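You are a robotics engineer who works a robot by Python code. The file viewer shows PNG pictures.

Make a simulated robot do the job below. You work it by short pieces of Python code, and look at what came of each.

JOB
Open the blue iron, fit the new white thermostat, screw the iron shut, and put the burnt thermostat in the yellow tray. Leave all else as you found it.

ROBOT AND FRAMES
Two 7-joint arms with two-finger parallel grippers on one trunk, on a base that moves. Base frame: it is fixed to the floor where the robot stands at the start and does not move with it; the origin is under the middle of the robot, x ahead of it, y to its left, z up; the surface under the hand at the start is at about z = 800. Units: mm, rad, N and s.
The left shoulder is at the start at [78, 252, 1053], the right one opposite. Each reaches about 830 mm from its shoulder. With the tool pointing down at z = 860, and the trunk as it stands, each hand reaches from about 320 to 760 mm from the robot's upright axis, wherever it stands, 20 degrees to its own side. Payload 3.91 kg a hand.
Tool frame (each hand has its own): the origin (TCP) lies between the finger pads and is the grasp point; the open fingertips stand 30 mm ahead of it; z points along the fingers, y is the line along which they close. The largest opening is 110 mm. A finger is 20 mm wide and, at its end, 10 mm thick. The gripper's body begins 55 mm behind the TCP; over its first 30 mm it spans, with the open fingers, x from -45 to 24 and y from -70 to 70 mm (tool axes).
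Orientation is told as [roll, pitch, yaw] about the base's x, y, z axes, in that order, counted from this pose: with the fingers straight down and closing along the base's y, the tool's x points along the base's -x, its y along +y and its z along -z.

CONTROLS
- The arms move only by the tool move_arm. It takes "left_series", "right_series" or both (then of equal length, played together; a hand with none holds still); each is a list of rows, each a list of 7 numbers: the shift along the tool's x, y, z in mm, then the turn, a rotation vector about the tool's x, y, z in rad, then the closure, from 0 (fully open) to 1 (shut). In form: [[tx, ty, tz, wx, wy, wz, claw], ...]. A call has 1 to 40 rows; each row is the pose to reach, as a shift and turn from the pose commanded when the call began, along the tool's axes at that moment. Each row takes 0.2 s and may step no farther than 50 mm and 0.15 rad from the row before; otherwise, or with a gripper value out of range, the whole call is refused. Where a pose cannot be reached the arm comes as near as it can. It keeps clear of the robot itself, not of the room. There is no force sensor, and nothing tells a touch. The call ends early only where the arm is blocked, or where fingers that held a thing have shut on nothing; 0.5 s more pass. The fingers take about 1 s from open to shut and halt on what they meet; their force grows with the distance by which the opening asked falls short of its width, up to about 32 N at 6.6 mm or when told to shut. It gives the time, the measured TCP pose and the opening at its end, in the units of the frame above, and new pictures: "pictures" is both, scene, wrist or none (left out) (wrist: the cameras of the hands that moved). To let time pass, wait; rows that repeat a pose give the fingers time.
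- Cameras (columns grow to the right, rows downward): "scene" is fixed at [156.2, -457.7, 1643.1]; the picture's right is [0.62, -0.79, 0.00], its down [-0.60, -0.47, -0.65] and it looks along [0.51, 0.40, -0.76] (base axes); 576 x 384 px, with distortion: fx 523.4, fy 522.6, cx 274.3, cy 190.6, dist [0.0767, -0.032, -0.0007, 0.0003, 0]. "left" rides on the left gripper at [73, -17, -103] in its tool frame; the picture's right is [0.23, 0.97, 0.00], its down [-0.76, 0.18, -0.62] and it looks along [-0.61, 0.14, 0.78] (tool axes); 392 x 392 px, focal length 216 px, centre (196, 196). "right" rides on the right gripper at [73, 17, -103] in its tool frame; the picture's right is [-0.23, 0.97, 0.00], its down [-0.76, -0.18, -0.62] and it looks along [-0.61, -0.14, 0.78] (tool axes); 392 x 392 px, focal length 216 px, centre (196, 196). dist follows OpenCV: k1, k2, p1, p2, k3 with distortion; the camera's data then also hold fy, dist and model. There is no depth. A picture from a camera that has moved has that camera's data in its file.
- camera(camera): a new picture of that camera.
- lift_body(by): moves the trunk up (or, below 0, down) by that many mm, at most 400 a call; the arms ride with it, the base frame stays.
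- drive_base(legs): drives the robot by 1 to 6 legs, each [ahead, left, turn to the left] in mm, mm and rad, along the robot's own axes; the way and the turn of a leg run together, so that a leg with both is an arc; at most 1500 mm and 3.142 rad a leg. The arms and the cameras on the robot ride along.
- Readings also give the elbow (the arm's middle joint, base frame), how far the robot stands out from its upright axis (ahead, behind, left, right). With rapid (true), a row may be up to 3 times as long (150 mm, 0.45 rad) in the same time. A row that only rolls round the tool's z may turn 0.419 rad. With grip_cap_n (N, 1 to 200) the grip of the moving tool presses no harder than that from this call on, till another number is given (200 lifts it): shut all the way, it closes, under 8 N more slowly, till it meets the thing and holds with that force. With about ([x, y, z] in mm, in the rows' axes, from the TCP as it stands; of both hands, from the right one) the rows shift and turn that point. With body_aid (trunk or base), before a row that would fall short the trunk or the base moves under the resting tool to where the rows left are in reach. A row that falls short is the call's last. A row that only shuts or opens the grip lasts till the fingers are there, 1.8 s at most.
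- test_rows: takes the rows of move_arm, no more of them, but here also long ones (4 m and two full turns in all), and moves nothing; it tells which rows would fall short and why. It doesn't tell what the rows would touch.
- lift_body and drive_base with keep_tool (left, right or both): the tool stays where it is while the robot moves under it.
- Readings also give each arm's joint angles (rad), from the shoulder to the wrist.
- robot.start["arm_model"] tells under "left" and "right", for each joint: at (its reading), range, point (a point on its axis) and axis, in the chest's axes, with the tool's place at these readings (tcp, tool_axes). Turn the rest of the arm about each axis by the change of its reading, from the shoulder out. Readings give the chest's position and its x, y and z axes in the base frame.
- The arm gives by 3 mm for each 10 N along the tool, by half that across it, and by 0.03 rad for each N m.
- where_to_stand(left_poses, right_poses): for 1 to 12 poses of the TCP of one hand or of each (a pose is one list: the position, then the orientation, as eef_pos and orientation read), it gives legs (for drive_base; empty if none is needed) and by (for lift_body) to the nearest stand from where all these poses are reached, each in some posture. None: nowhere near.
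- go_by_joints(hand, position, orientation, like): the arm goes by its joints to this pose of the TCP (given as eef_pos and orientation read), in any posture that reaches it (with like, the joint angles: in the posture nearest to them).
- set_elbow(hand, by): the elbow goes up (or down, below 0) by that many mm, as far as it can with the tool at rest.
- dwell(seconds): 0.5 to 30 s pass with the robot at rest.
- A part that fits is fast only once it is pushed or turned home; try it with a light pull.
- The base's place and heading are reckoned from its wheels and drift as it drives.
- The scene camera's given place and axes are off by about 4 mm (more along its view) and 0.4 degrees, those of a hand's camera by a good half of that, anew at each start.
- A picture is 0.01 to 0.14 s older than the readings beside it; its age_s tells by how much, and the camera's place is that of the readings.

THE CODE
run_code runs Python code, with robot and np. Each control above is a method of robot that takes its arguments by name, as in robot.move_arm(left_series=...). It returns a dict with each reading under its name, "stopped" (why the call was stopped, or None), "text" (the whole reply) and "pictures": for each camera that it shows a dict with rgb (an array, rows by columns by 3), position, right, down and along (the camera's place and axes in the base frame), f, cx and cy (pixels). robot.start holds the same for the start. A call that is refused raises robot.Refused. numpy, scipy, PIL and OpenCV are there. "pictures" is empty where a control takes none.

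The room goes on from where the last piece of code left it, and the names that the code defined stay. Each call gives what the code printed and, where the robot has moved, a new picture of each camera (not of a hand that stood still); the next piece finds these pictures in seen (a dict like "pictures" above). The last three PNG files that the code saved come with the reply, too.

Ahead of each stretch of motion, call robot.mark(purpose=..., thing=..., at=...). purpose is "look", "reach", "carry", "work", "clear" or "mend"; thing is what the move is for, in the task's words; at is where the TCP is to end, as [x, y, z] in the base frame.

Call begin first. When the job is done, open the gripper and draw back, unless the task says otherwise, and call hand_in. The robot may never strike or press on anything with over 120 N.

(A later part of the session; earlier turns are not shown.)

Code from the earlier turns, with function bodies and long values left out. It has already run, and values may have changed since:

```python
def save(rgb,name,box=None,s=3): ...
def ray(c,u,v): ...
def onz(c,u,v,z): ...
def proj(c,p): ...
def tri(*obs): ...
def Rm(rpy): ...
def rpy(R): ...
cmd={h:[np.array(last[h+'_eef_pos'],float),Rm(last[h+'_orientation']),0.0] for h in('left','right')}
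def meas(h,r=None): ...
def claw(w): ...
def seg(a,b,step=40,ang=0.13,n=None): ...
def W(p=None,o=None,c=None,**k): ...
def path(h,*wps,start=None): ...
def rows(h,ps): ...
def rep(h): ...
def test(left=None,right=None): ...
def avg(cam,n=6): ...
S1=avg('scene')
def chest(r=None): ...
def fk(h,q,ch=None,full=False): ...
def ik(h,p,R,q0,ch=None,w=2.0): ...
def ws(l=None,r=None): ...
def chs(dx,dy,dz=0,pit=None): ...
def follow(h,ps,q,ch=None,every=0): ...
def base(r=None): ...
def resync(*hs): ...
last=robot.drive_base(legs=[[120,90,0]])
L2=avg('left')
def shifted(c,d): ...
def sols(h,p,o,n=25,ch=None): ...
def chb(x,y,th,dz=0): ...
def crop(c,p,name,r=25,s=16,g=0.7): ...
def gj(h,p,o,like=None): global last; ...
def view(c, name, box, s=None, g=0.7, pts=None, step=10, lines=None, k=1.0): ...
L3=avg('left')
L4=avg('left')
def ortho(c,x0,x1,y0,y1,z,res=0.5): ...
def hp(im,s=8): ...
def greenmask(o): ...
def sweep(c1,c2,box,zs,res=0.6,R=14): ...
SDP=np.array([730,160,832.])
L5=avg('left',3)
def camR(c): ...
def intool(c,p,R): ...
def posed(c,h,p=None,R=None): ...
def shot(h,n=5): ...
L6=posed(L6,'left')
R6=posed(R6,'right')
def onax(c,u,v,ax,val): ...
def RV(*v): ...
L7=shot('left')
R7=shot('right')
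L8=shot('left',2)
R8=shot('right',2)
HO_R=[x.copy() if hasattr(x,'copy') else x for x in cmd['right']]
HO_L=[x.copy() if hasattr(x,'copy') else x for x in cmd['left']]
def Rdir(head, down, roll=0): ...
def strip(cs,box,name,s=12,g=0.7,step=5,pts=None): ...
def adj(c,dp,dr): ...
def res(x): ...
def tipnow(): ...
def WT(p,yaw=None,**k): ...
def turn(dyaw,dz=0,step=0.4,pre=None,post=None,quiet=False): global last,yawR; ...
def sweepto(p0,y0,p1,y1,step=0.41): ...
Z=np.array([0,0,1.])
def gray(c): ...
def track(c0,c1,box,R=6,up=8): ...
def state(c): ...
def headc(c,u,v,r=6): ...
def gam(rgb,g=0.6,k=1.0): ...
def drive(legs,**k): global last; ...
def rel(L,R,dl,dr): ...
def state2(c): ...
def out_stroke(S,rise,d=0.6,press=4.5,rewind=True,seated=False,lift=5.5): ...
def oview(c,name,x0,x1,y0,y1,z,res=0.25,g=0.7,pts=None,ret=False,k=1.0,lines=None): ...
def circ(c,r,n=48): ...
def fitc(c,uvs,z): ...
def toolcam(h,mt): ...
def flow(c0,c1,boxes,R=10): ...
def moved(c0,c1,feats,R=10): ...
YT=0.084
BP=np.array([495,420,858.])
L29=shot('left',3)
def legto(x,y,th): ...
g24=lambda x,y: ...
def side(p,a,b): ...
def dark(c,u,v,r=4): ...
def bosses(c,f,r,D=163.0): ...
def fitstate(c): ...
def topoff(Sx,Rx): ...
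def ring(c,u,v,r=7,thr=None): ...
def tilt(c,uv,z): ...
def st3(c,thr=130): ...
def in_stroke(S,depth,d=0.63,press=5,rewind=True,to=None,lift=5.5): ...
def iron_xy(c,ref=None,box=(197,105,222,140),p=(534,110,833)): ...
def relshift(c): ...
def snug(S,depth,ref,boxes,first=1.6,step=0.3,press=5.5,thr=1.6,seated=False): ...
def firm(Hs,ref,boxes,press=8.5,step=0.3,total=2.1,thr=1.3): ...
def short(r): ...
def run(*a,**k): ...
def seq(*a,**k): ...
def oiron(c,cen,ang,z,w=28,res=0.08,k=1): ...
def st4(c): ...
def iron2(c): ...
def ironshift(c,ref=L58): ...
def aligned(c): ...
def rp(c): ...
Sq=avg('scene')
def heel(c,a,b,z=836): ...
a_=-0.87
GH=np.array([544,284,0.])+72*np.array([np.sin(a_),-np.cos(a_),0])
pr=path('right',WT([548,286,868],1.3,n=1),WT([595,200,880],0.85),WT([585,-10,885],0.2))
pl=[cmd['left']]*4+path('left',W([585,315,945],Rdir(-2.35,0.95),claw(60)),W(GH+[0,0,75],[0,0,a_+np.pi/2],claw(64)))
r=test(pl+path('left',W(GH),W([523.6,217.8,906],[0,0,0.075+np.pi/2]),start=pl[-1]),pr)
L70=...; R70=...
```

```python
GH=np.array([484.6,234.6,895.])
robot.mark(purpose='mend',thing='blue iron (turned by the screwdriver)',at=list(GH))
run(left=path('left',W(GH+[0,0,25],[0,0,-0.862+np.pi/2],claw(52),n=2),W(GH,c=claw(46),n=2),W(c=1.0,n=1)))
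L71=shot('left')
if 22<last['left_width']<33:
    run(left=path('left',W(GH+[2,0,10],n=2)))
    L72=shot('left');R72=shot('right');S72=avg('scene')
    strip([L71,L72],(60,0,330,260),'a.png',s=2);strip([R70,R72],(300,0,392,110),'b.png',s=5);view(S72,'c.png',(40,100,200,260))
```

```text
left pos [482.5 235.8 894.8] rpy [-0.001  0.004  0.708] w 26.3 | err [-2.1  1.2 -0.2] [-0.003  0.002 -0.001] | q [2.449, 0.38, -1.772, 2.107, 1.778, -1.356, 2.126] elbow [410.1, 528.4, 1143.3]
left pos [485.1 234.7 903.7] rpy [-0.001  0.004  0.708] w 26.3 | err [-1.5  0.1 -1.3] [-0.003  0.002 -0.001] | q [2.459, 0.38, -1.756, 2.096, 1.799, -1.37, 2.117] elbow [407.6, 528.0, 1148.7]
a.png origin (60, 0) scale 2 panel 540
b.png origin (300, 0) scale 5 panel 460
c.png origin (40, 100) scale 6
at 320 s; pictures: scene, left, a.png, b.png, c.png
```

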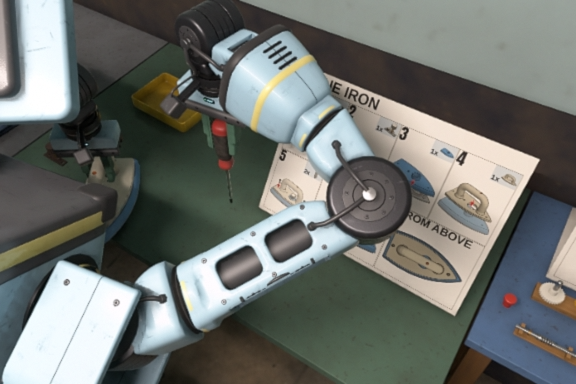

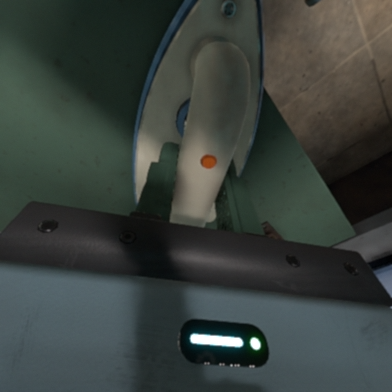

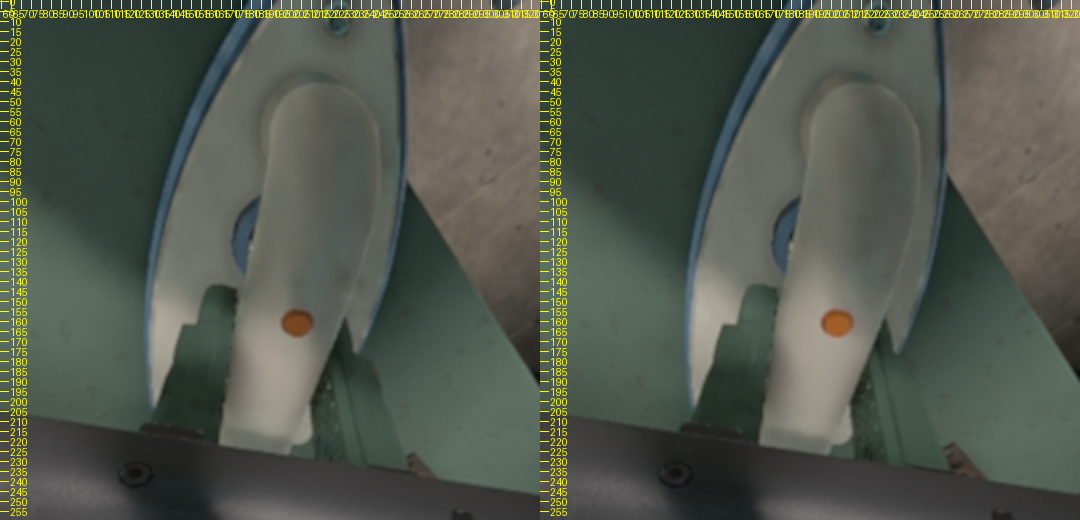

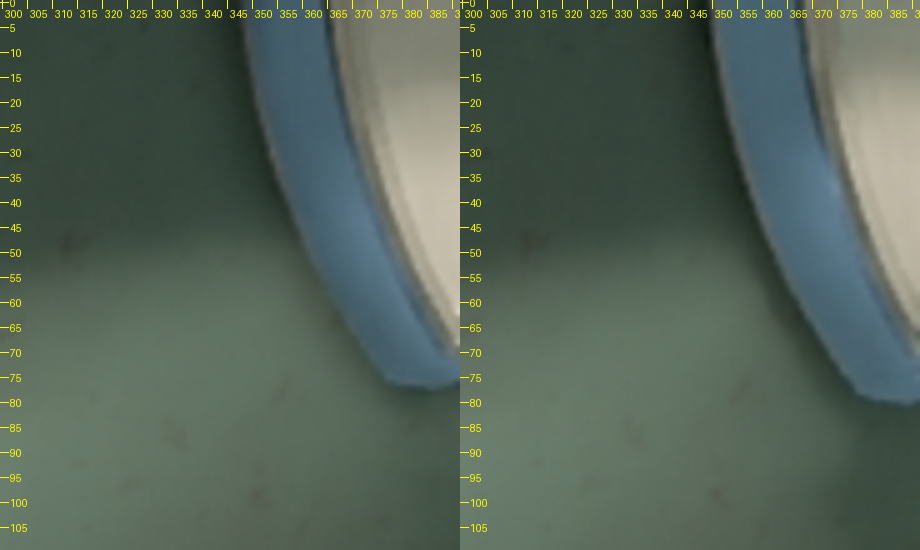

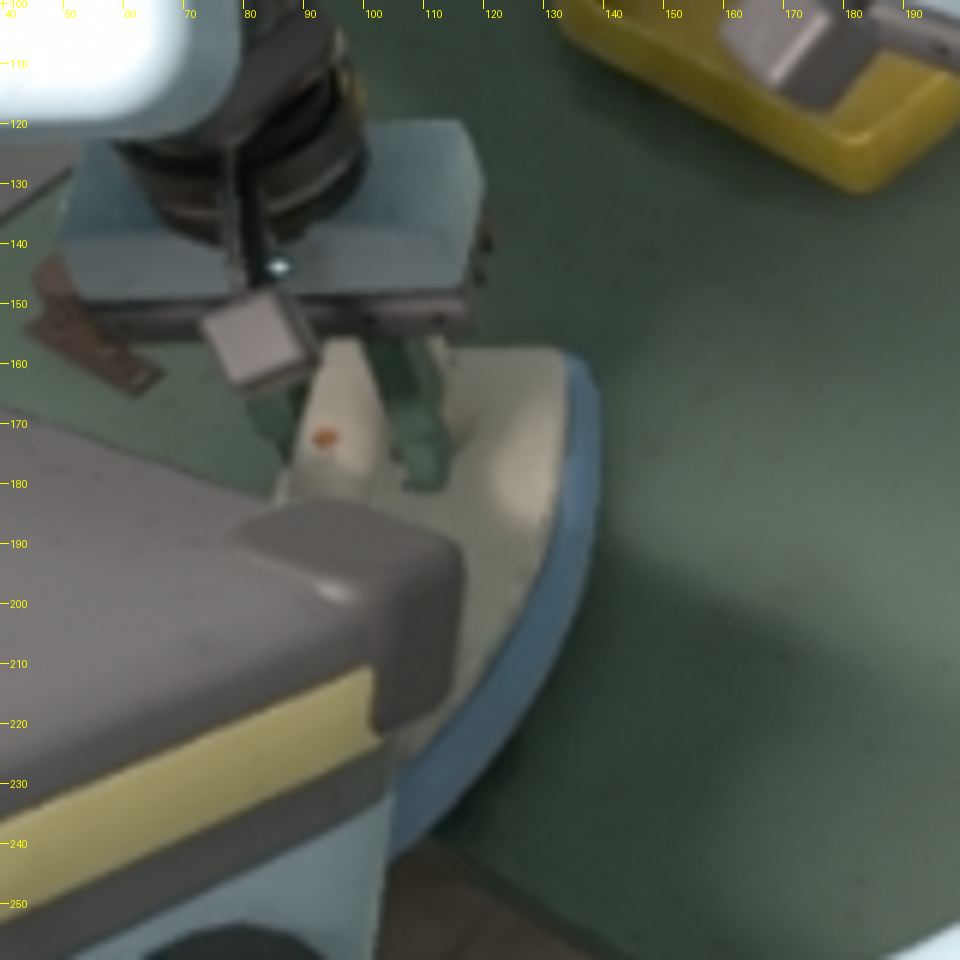

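```python
GE=np.array([525,211,895.]);oE=[0,0,0.07+np.pi/2]
robot.mark(purpose='mend',thing='blue iron (turned by the screwdriver)',at=list(GE))
run(left=path('left',W(GE+[0,0,10],oE,n=8),W(GE+[0,0,3],n=1),W(GE+[0,0,-0.3],n=2)))
L73=shot('left');print(track(L71,L73,(195,140,225,175)),track(L71,L73,(205,30,250,70)))
robot.mark(purpose='clear',thing='blue iron',at=list(GE+[0,5,55]))
run(left=path('left',W(c=claw(46),n=1),W(GE+[0,5,55],n=2)))
L74=shot('left');R74=shot('right');S74=avg('scene')
pl=path('left',W([512,320,955],[0,0,0.85],claw(42)),W(BP+[0,0,50],[0,0,YT],claw(38)))
TR=np.array([783,350,866.])
test(pl+path('left',W(BP),W(BP+[10,0,55]),W(TR+[0,0,50]),W(TR),start=pl[-1]))
view(L74,'a.png',(60,0,330,260));view(R74,'b.png',(242,0,392,130));view(S74,'c.png',(40,100,200,260))
```

```text
left pos [523.3 212.6 894.6] rpy [0.    0.004 1.641] w 26.3 | err [-1.7  1.6 -0.1] [-0.004 -0.     0.   ] | q [2.491, 0.267, -1.834, 1.929, 1.836, -1.3, 2.964] elbow [424.9, 493.7, 1158.0]
(array([-0.75 ,  0.875]), 0.22) (array([ 6.   , -1.875]), -0.2)
left pos [522.1 216.8 949.4] rpy [-0.     0.006  1.64 ] w 46.3 | err [-2.9  0.8 -0.6] [-0.006 -0.    -0.001] | q [2.559, 0.3, -1.751, 1.909, 1.934, -1.395, 2.923] elbow [408.1, 500.5, 1180.3]
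left hand would fall short: row 25, 26 (row 25: the arm is stretched; short by 4.0 mm and 0.0 rad; the last pose is in reach with the trunk moved by -50.0 mm; with body_aid the robot looks for a place from which the rows are in reach)
a.png origin (60, 0) scale 3
b.png origin (242, 0) scale 6
c.png origin (40, 100) scale 6
at 324 s; pictures: scene, left, a.png, b.png, c.png
```

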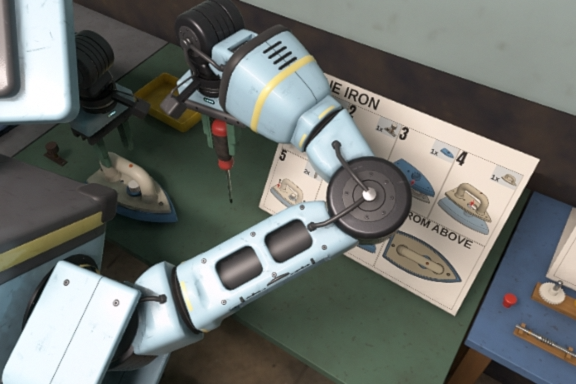

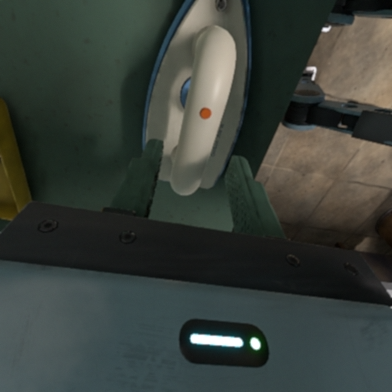

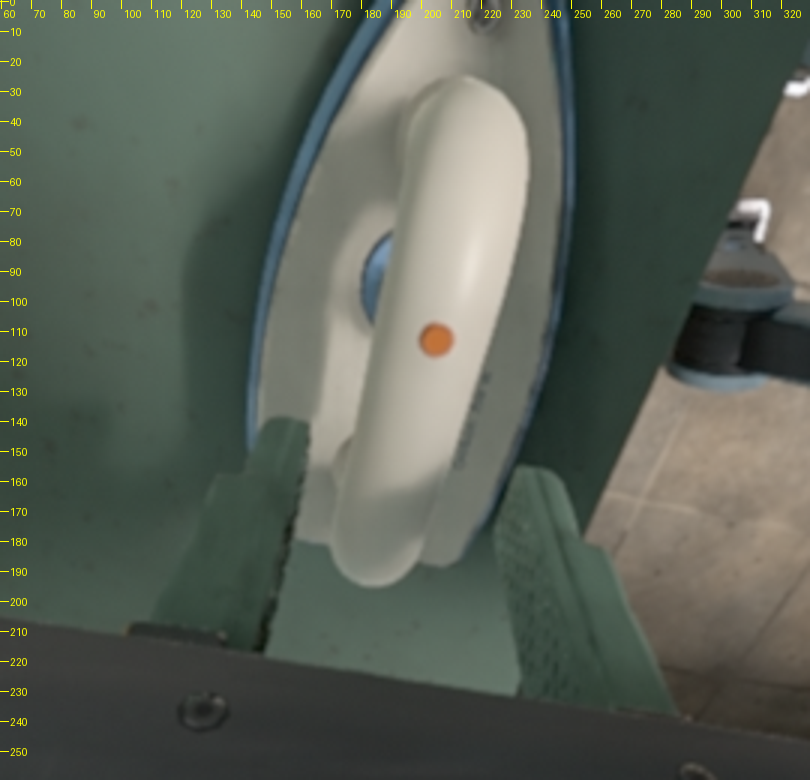

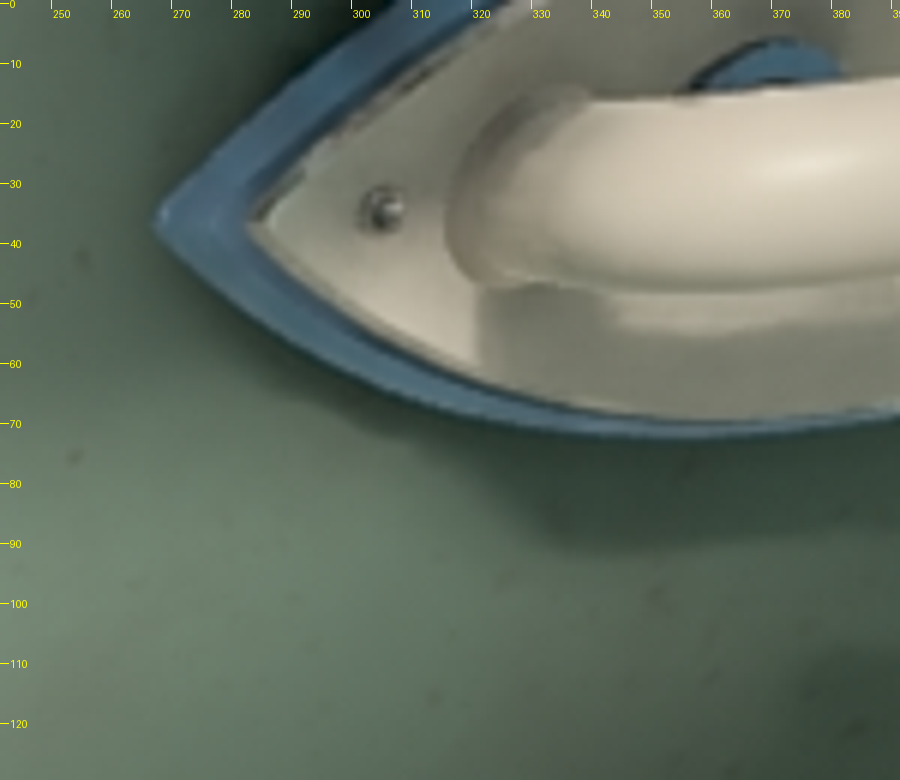

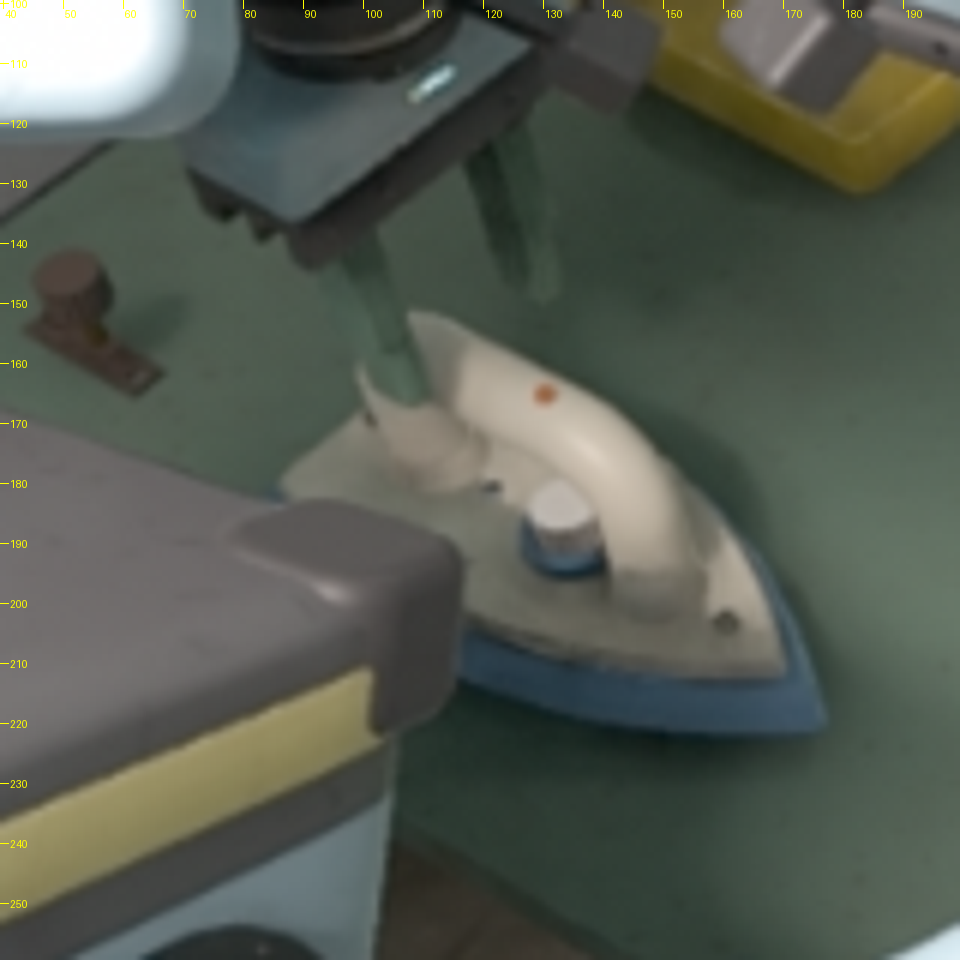

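```python
strip([S1,S74],(75,140,185,230),'c.png',s=6)
TR=np.array([768,352,866.])
r=test(pl+path('left',W(BP),W(BP+[10,0,45]),W(TR+[0,0,42]),W(TR),start=pl[-1]))
robot.mark(purpose='reach',thing='burnt thermostat',at=list(BP))
run(left=pl)
L75=shot('left')
strip([L29,L75],(130,60,260,190),'a.png',s=5)
```

```text
c.png origin (75, 140) scale 6 panel 660
every row is in reach
left pos [494.2 421.6 908.7] rpy [-0.007 -0.001  0.082] w 37.3 | err [-0.8  1.6 -2.3] [-0.007 -0.002 -0.002] | q [2.402, 0.916, -1.73, 2.122, 1.733, -1.524, 1.016] elbow [285.5, 653.5, 1106.0]
a.png origin (130, 60) scale 5 panel 650
at 328 s; pictures: scene, left, c.png, a.png
```

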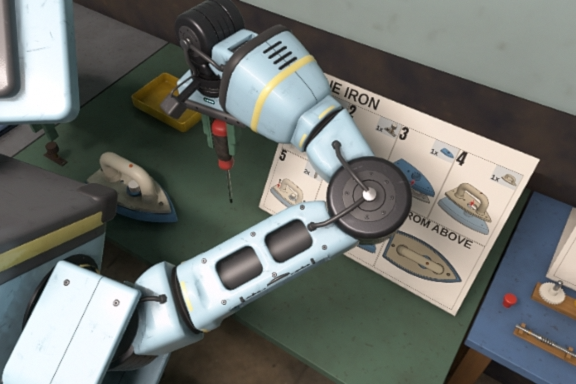

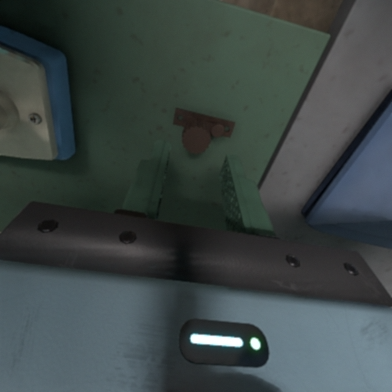

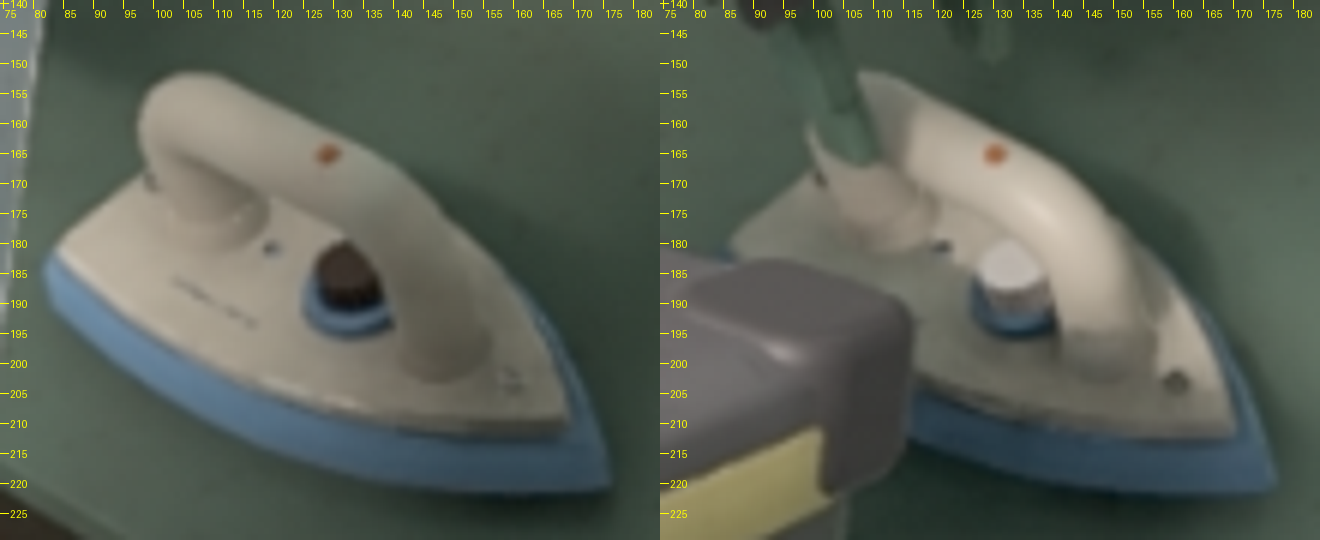

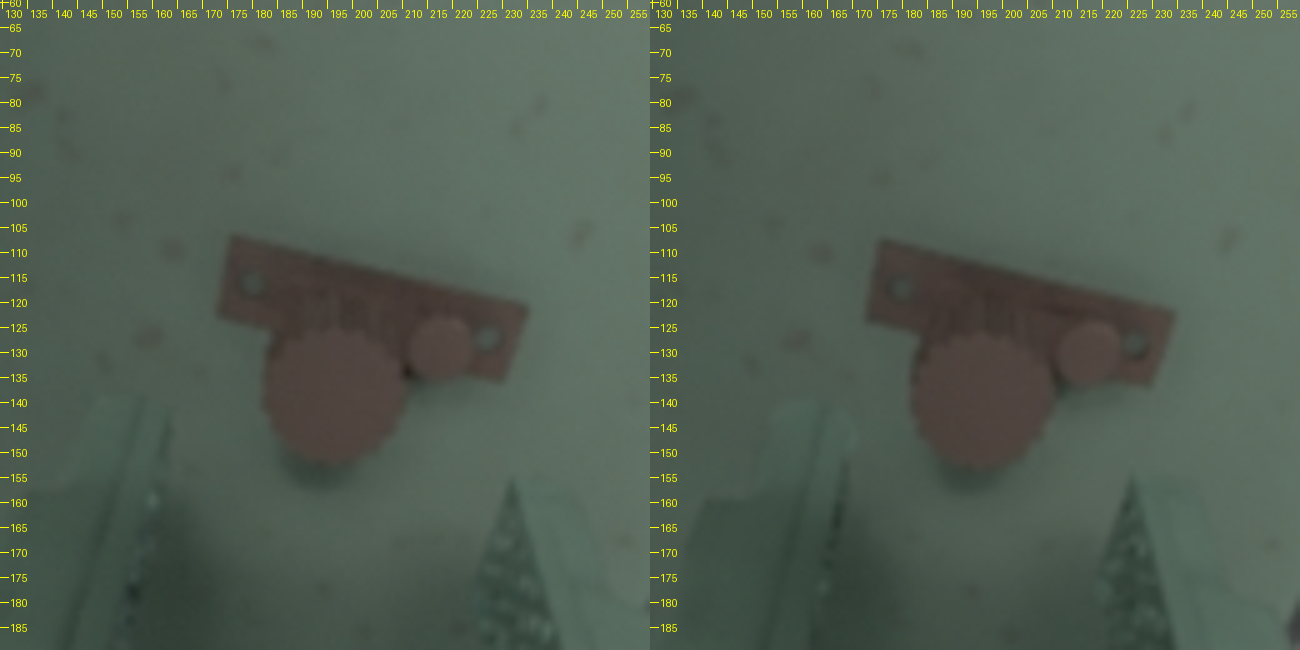

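```python
robot.mark(purpose='reach',thing='burnt thermostat',at=list(BP))
run(left=path('left',W(BP+[0,0,15],n=1),W(BP,n=1),W(c=1.0,n=1)))
L76=shot('left')
if 19<last['left_width']<25:
    robot.mark(purpose='carry',thing='burnt thermostat to the yellow tray',at=[768,352,863.5])
    run(left=path('left',W(BP+[5,0,30],n=1),W(BP+[40,-4,45],n=1),W(TR+[-12,3,42]),W(TR+[0,0,26],n=1)))
    L77=shot('left')
    view(L77,'a.png',(0,0,392,260),pts=[[768,352,800]]);view(L75,'b.png',(0,60,100,170))
```

```text
left pos [493.7 422.  860.9] rpy [-0.005  0.     0.082] w 21.3 | err [-1.3  2.  -0.1] [-0.005 -0.    -0.002] | q [2.325, 0.916, -1.799, 2.135, 1.625, -1.436, 1.028] elbow [289.9, 652.6, 1086.8]
left pos [766.5 351.5 893.5] rpy [-0.001 -0.001  0.08 ] w 21.3 | err [-1.5 -0.5  1.5] [-0.001 -0.001 -0.004] | q [2.227, 0.012, -1.705, 0.585, 1.73, -1.566, 0.393] elbow [465.0, 418.0, 1076.3]
a.png origin (0, 0) scale 2
b.png origin (0, 60) scale 9
at 331 s; pictures: scene, left, a.png, b.png
```

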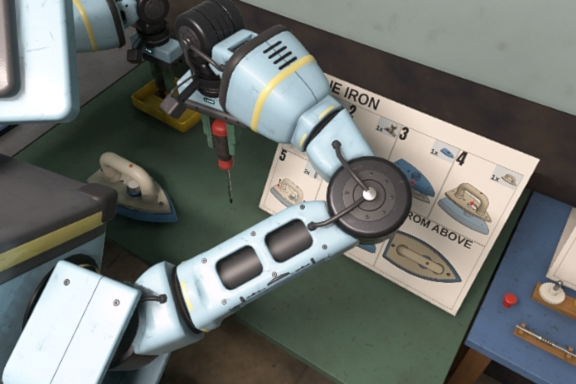

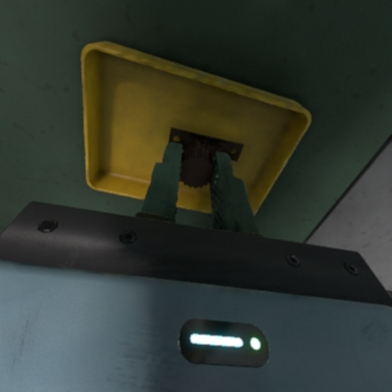

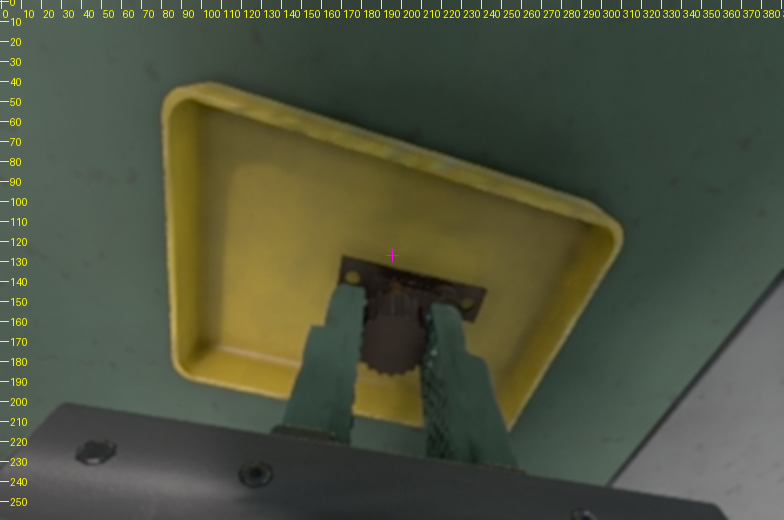

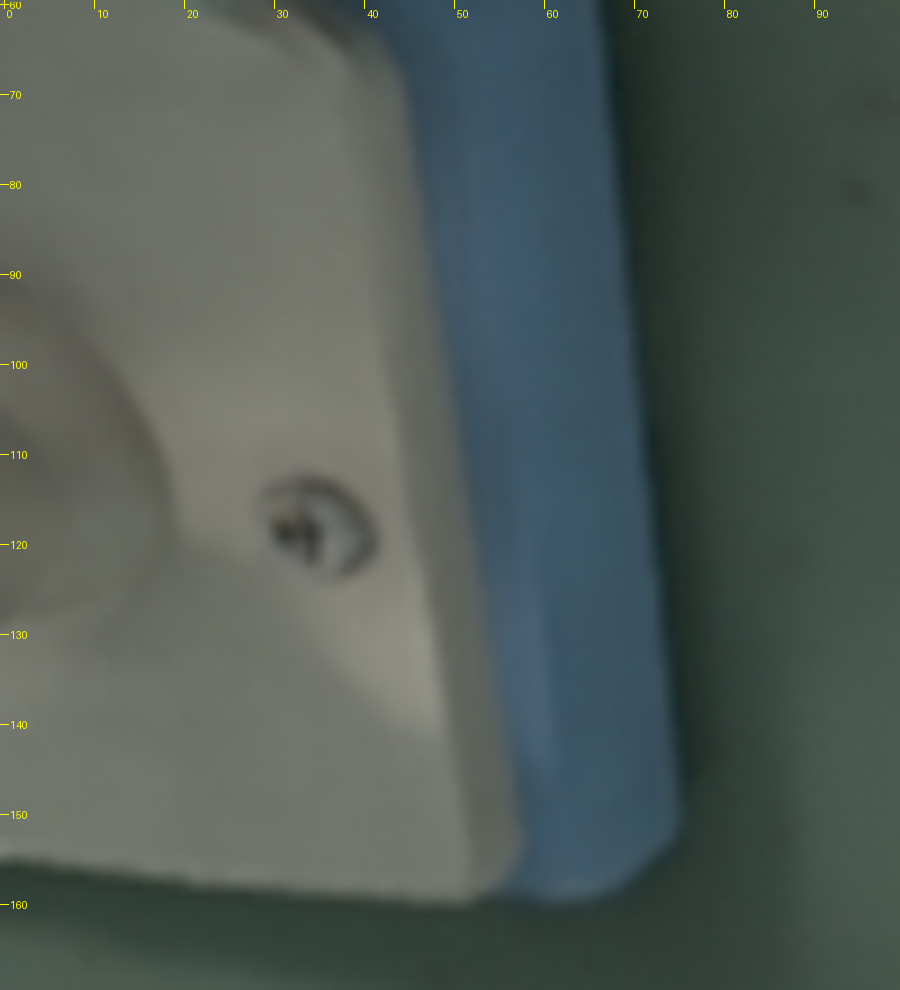

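```python
p1=path('left',W([768,352,870],n=1),W([768,352,862.5],n=2))
if 'every row' in test(p1)['text']:
    run(left=p1)
    L78=shot('left');print(track(L77,L78,(170,125,245,165),R=4,up=16))
    robot.mark(purpose='clear',thing='burnt thermostat in the yellow tray',at=[755,348,920])
    run(left=path('left',W(c=claw(42),n=1),W([768,352,890],n=1),W([750,346,925],c=claw(50),n=1)))
    L79=shot('left');view(L79,'a.png',(0,0,392,260))
print(HO_L,HO_R)
```

```text
every row is in reach
left pos [767.9 351.4 864.3] rpy [-0.002 -0.003  0.082] w 21.3 | err [-0.1 -0.6  1.8] [-0.002 -0.003 -0.002] | q [2.18, 0.005, -1.702, 0.571, 1.703, -1.527, 0.386] elbow [467.6, 414.7, 1060.2]
(array([-0.062, -0.188]), 0.97)
left pos [750.4 346.8 924.3] rpy [-0.002 -0.003  0.082] w 50.7 | err [ 0.4  0.8 -0.7] [-0.002 -0.003 -0.002] | q [2.293, 0.094, -1.707, 0.771, 1.765, -1.592, 0.496] elbow [456.3, 444.1, 1102.1]
a.png origin (0, 0) scale 2
[array([615., 170., 990.]), array([[-0.   , -1.   , -0.   ],
       [-0.058,  0.   , -0.998],
       [ 0.998,  0.   , -0.058]]), np.float64(1.0)] [array([ 612.8,  150.7, 1041. ]), array([[-1., -0.,  0.],
       [-0.,  1.,  0.],
       [-0., -0., -1.]]), np.float64(1.0)]
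at 334 s; pictures: scene, left, a.png
```

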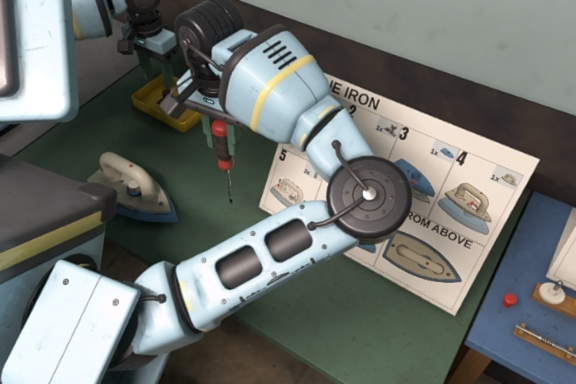

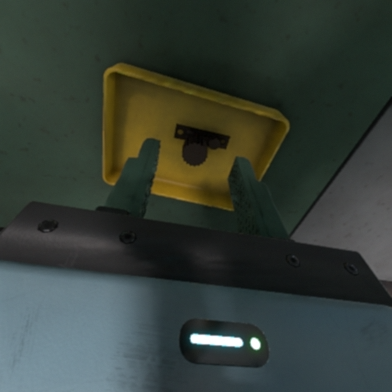

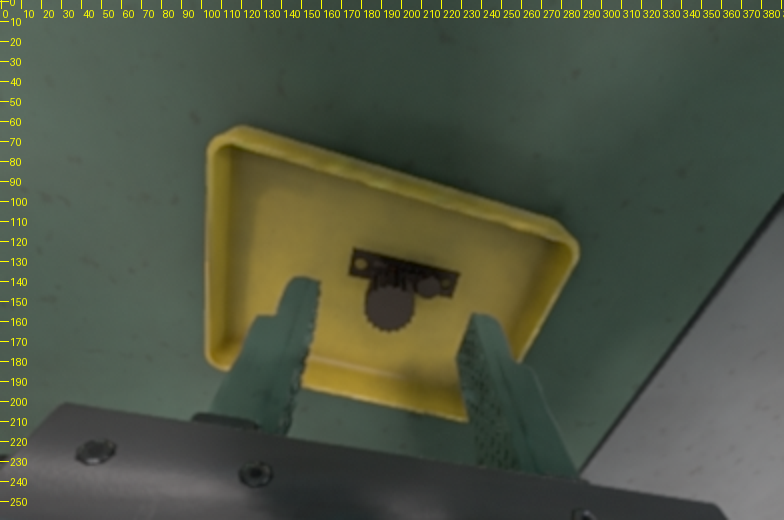

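```python
def hoplan(P,phi,dl=np.zeros(3)):
    Q=RV(0,0,phi);P=np.array(P,float)
    RL=Q@HO_L[1];PR=P+Q@(HO_R[0]-HO_L[0])
    pl=path('left',W(P+dl+Q@[0,65,-5],RL,claw(50)))
    pr=path('right',W(PR,Q@HO_R[1]))
    return pl,pr,RL,PR
for P,phi in(((630,190,990),0.0),((630,200,990),0.2)):
    pl,pr,RL,PR=hoplan(P,phi);print(len(pl),len(pr))
    p2=pl+path('left',W(P),start=pl[-1]);test(p2,pr)
    p3=p2[::2]+[p2[-1]]+path('left',W(SDP+[-20,10,70],[0,0,0.228]),W(SDP),start=p2[-1]);test(p3)
print(robot.where_to_stand(left_poses=[[730,160,832,0,0,0.228],[730,160,880,0,0,0.228]])['text'])
print(SDP, L2['position'],L3['position'],L4['position'],L5['position'])
strip([L2,L3,L4],(0,0,392,260),'a.png',s=1);strip([L5,L6,L7],(60,0,330,260),'b.png',s=2);strip([R6,R7,R8],(60,0,330,260),'c.png',s=2)
```

```text
16 5
every row is in reach
every row is in reach
17 5
every row is in reach
every row is in reach
legs: [[150.0, 0.0, 0.0]]
by: 0.0
[730. 160. 832.] [ 402.   430.6 1172.9] [ 627.3  121.  1055.4] [665.7 127.2 973.3] [661.9 125.7 935.5]
a.png origin (0, 0) scale 1 panel 392
b.png origin (60, 0) scale 2 panel 540
c.png origin (60, 0) scale 2 panel 540
at 334 s; pictures: scene, a.png, b.png, c.png
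```

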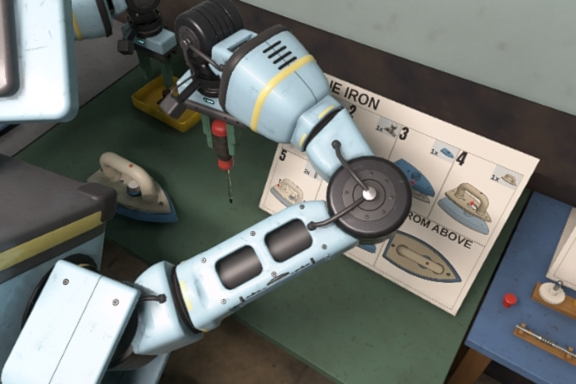

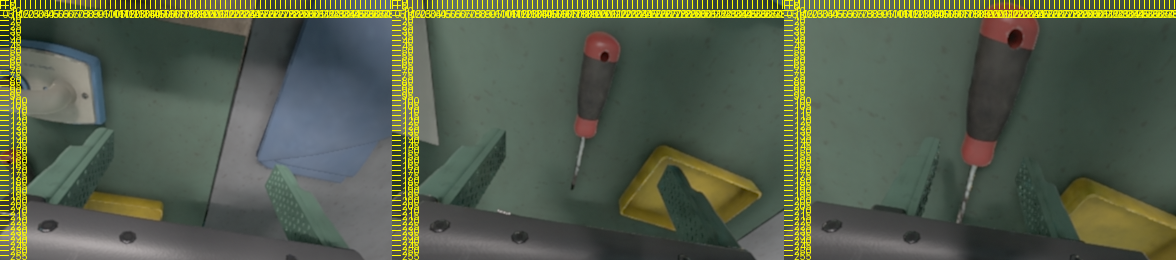

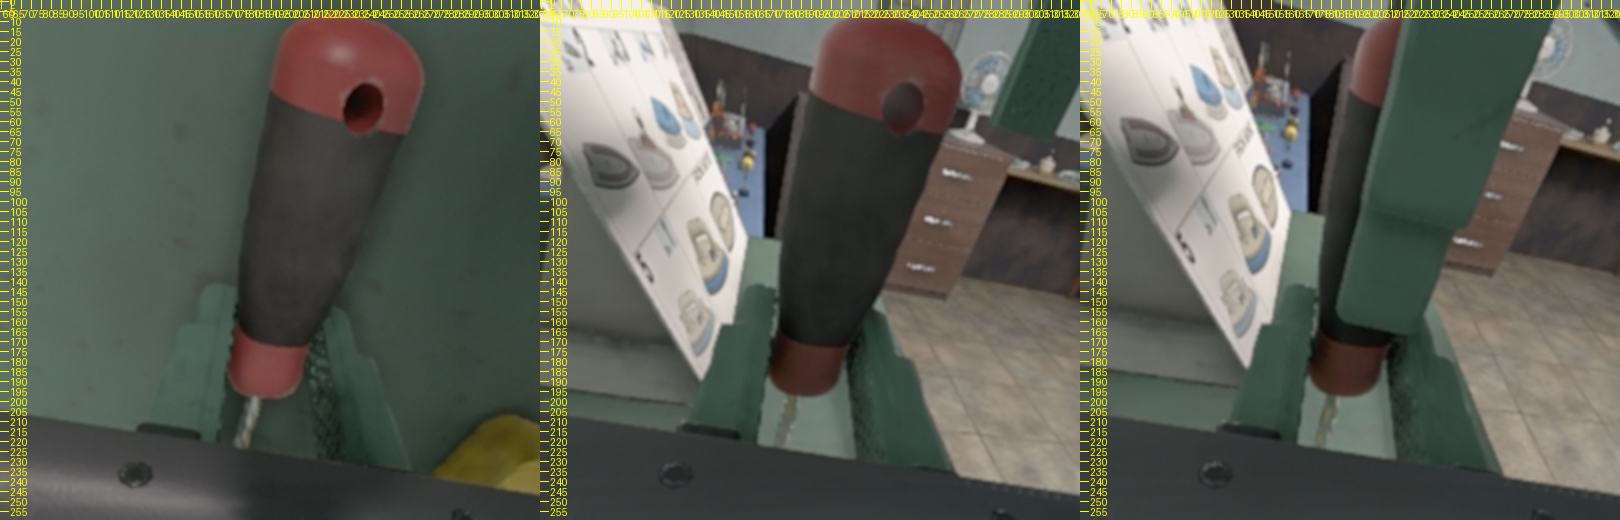

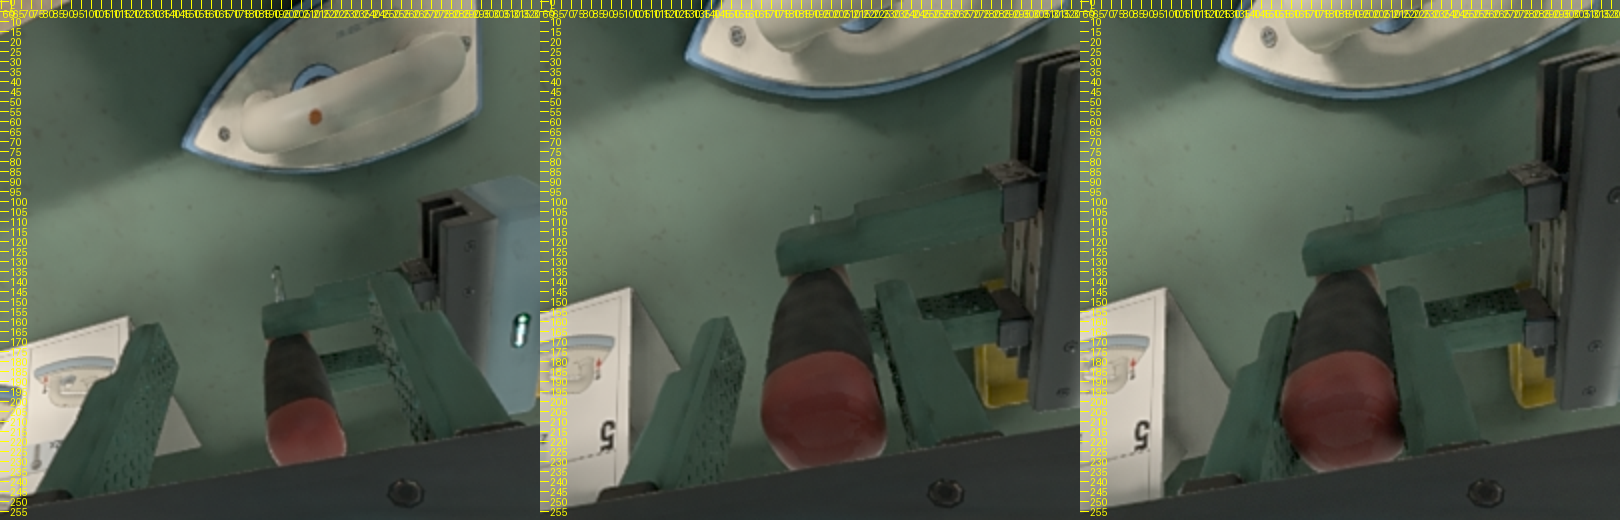

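```python
HP=np.array([632,190,990.]);phi=0.1;Q=RV(0,0,phi)
pl,pr,RL,PR=hoplan(HP,phi,Q@[1.5,0,0])
pr=path('right',W(PR,Q@HO_R[1],n=12))
p2=pl+path('left',W(HP),start=pl[-1])
if 'every row' in test(p2,pr)['text']:
    robot.mark(purpose='reach',thing='screwdriver (hand it back to the left hand)',at=list(HP))
    run(pl,pr);yawR=phi
    L80=shot('left');R80=shot('right')
    ax=[tipnow()+Z*h for h in(0,100,125,150,205)]
    view(L80,'a.png',(100,0,300,200),pts=ax);view(R80,'b.png',(92,0,392,260))
```

```text
every row is in reach
left pos [626.4 254.8 986.2] rpy [-0.018  1.514  1.651] w 50.7 | err [-0.603 -0.025  1.2  ] [-0.001 -0.001 -0.002] | q [1.669, 0.627, -1.054, 1.632, 2.506, -0.909, 1.913] elbow [345.5, 593.3, 937.4]
right pos [ 635.9  171.1 1042. ] rpy [ 0.004 -0.006  0.095] w 28.9 | err [4.162 0.523 1.   ] [ 0.005 -0.006 -0.005] | q [2.508, 0.321, -1.534, 1.504, -1.236, 1.733, -1.761] elbow [578.9, -128.7, 1170.9]
a.png origin (100, 0) scale 5
b.png origin (92, 0) scale 3
at 338 s; pictures: scene, right, left, a.png, b.png
```

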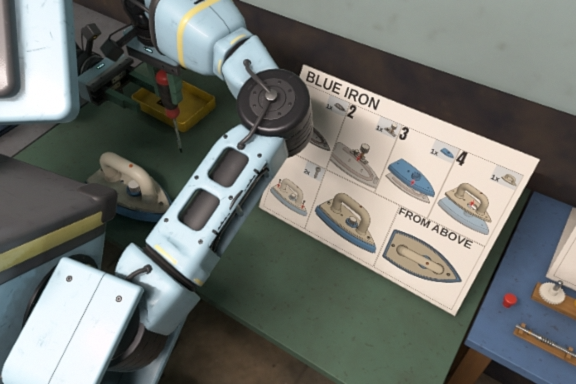

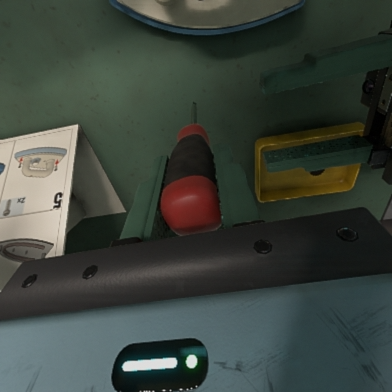

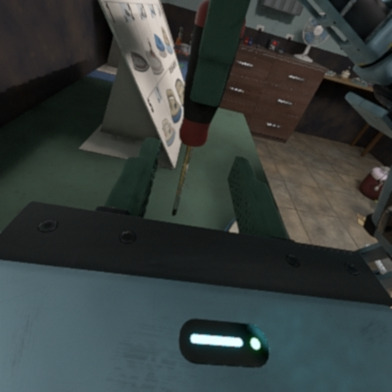

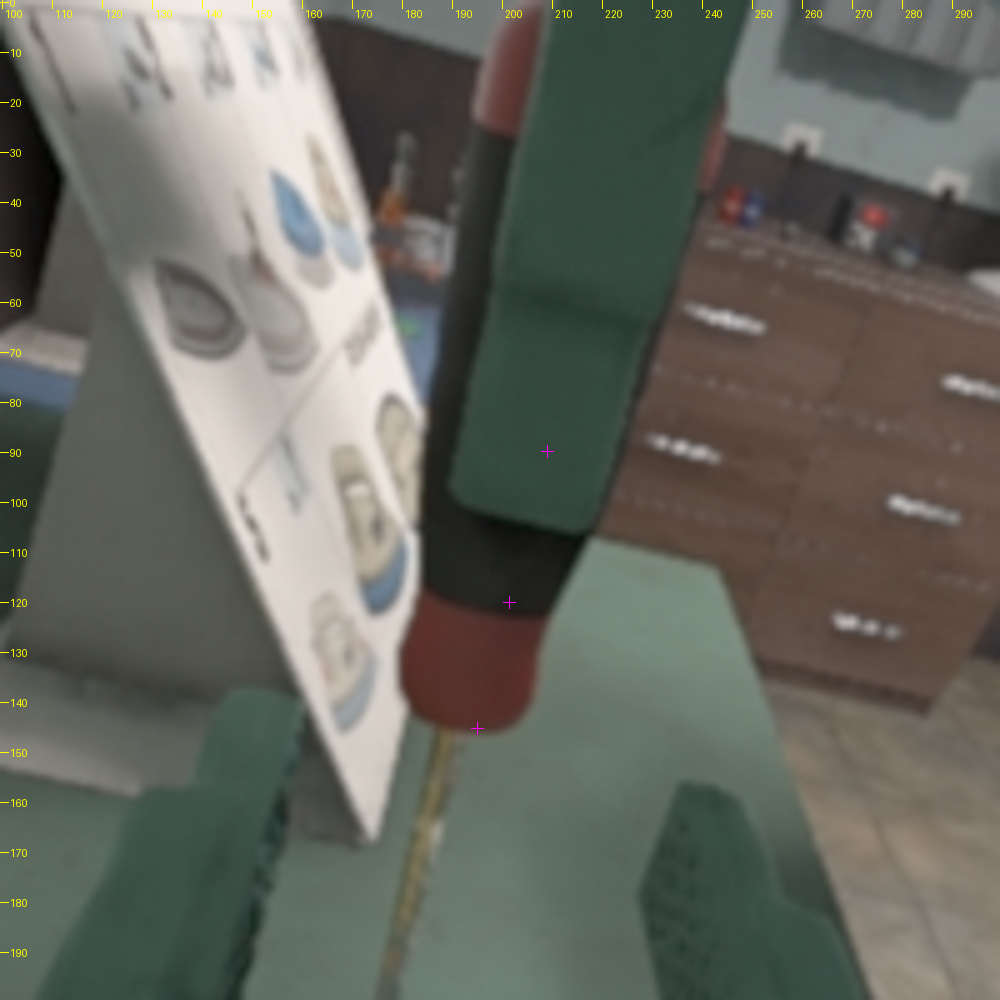

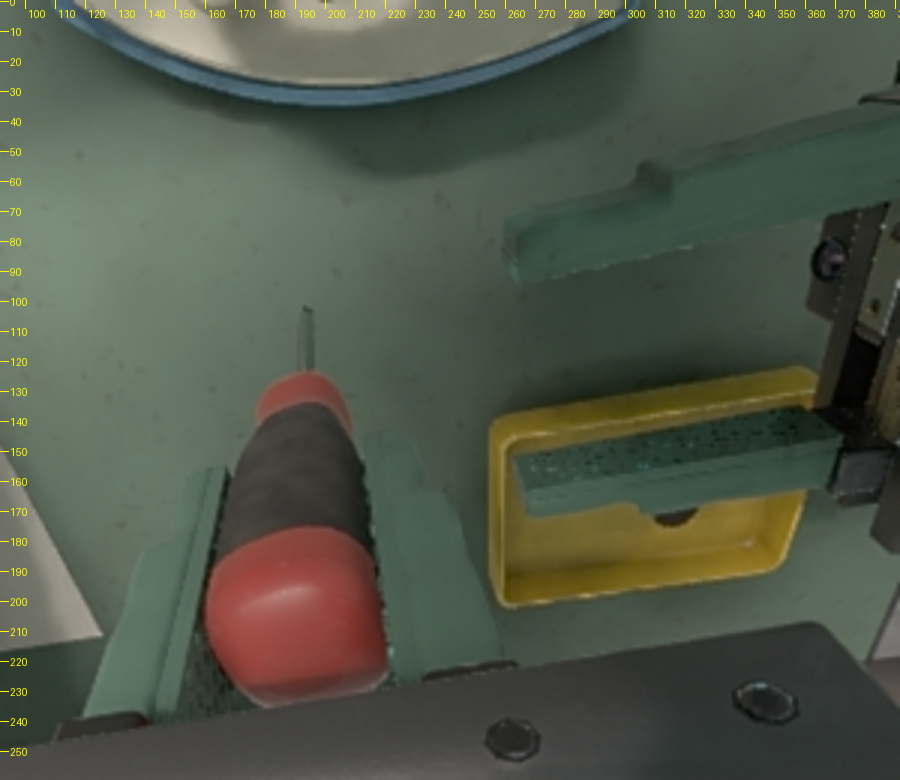

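```python
def onpl(c,u,v,p,n):
    o,d=ray(c,u,v);return o+d*((p-o)@n)/(d@n)
nk=onpl(L80,197.2,119,tipnow(),Q@[0,1,0]);dx=(Q.T@(nk-HP))[0]
n5=onz(L5,196,169,813);off=(Rm([0,0,0.228]).T@(n5-SDP));print(nk,dx,off)
dx=float(np.clip(dx+off[1]*0.5,0,5));print(dx)
HP2=HP+Q@[dx,0,0]
run(left=path('left',W(HP2+Q@[0,22,-1],n=1),W(HP2,c=claw(44),n=1),W(c=1.0,n=1)))
L81=shot('left');R81=shot('right')
strip([L8,L81],(100,0,300,240),'a.png',s=3);strip([R8,R81],(100,60,340,260),'b.png',s=3)
```

```text
[636.793 170.493 990.356] 2.8213610589129874 [ 1.428 -0.533 19.   ]
2.554905694637495
left pos [635.  190.1 990.1] rpy [-0.03   1.511  1.637] w 27.3 | err [ 0.458 -0.155  0.1  ] [ 0.002 -0.002 -0.004] | q [1.707, 0.497, -1.108, 1.628, 2.423, -0.794, 1.984] elbow [376.3, 559.6, 939.1]
a.png origin (100, 0) scale 3 panel 600
b.png origin (100, 60) scale 3 panel 720
at 339 s; pictures: scene, left, a.png, b.png
```

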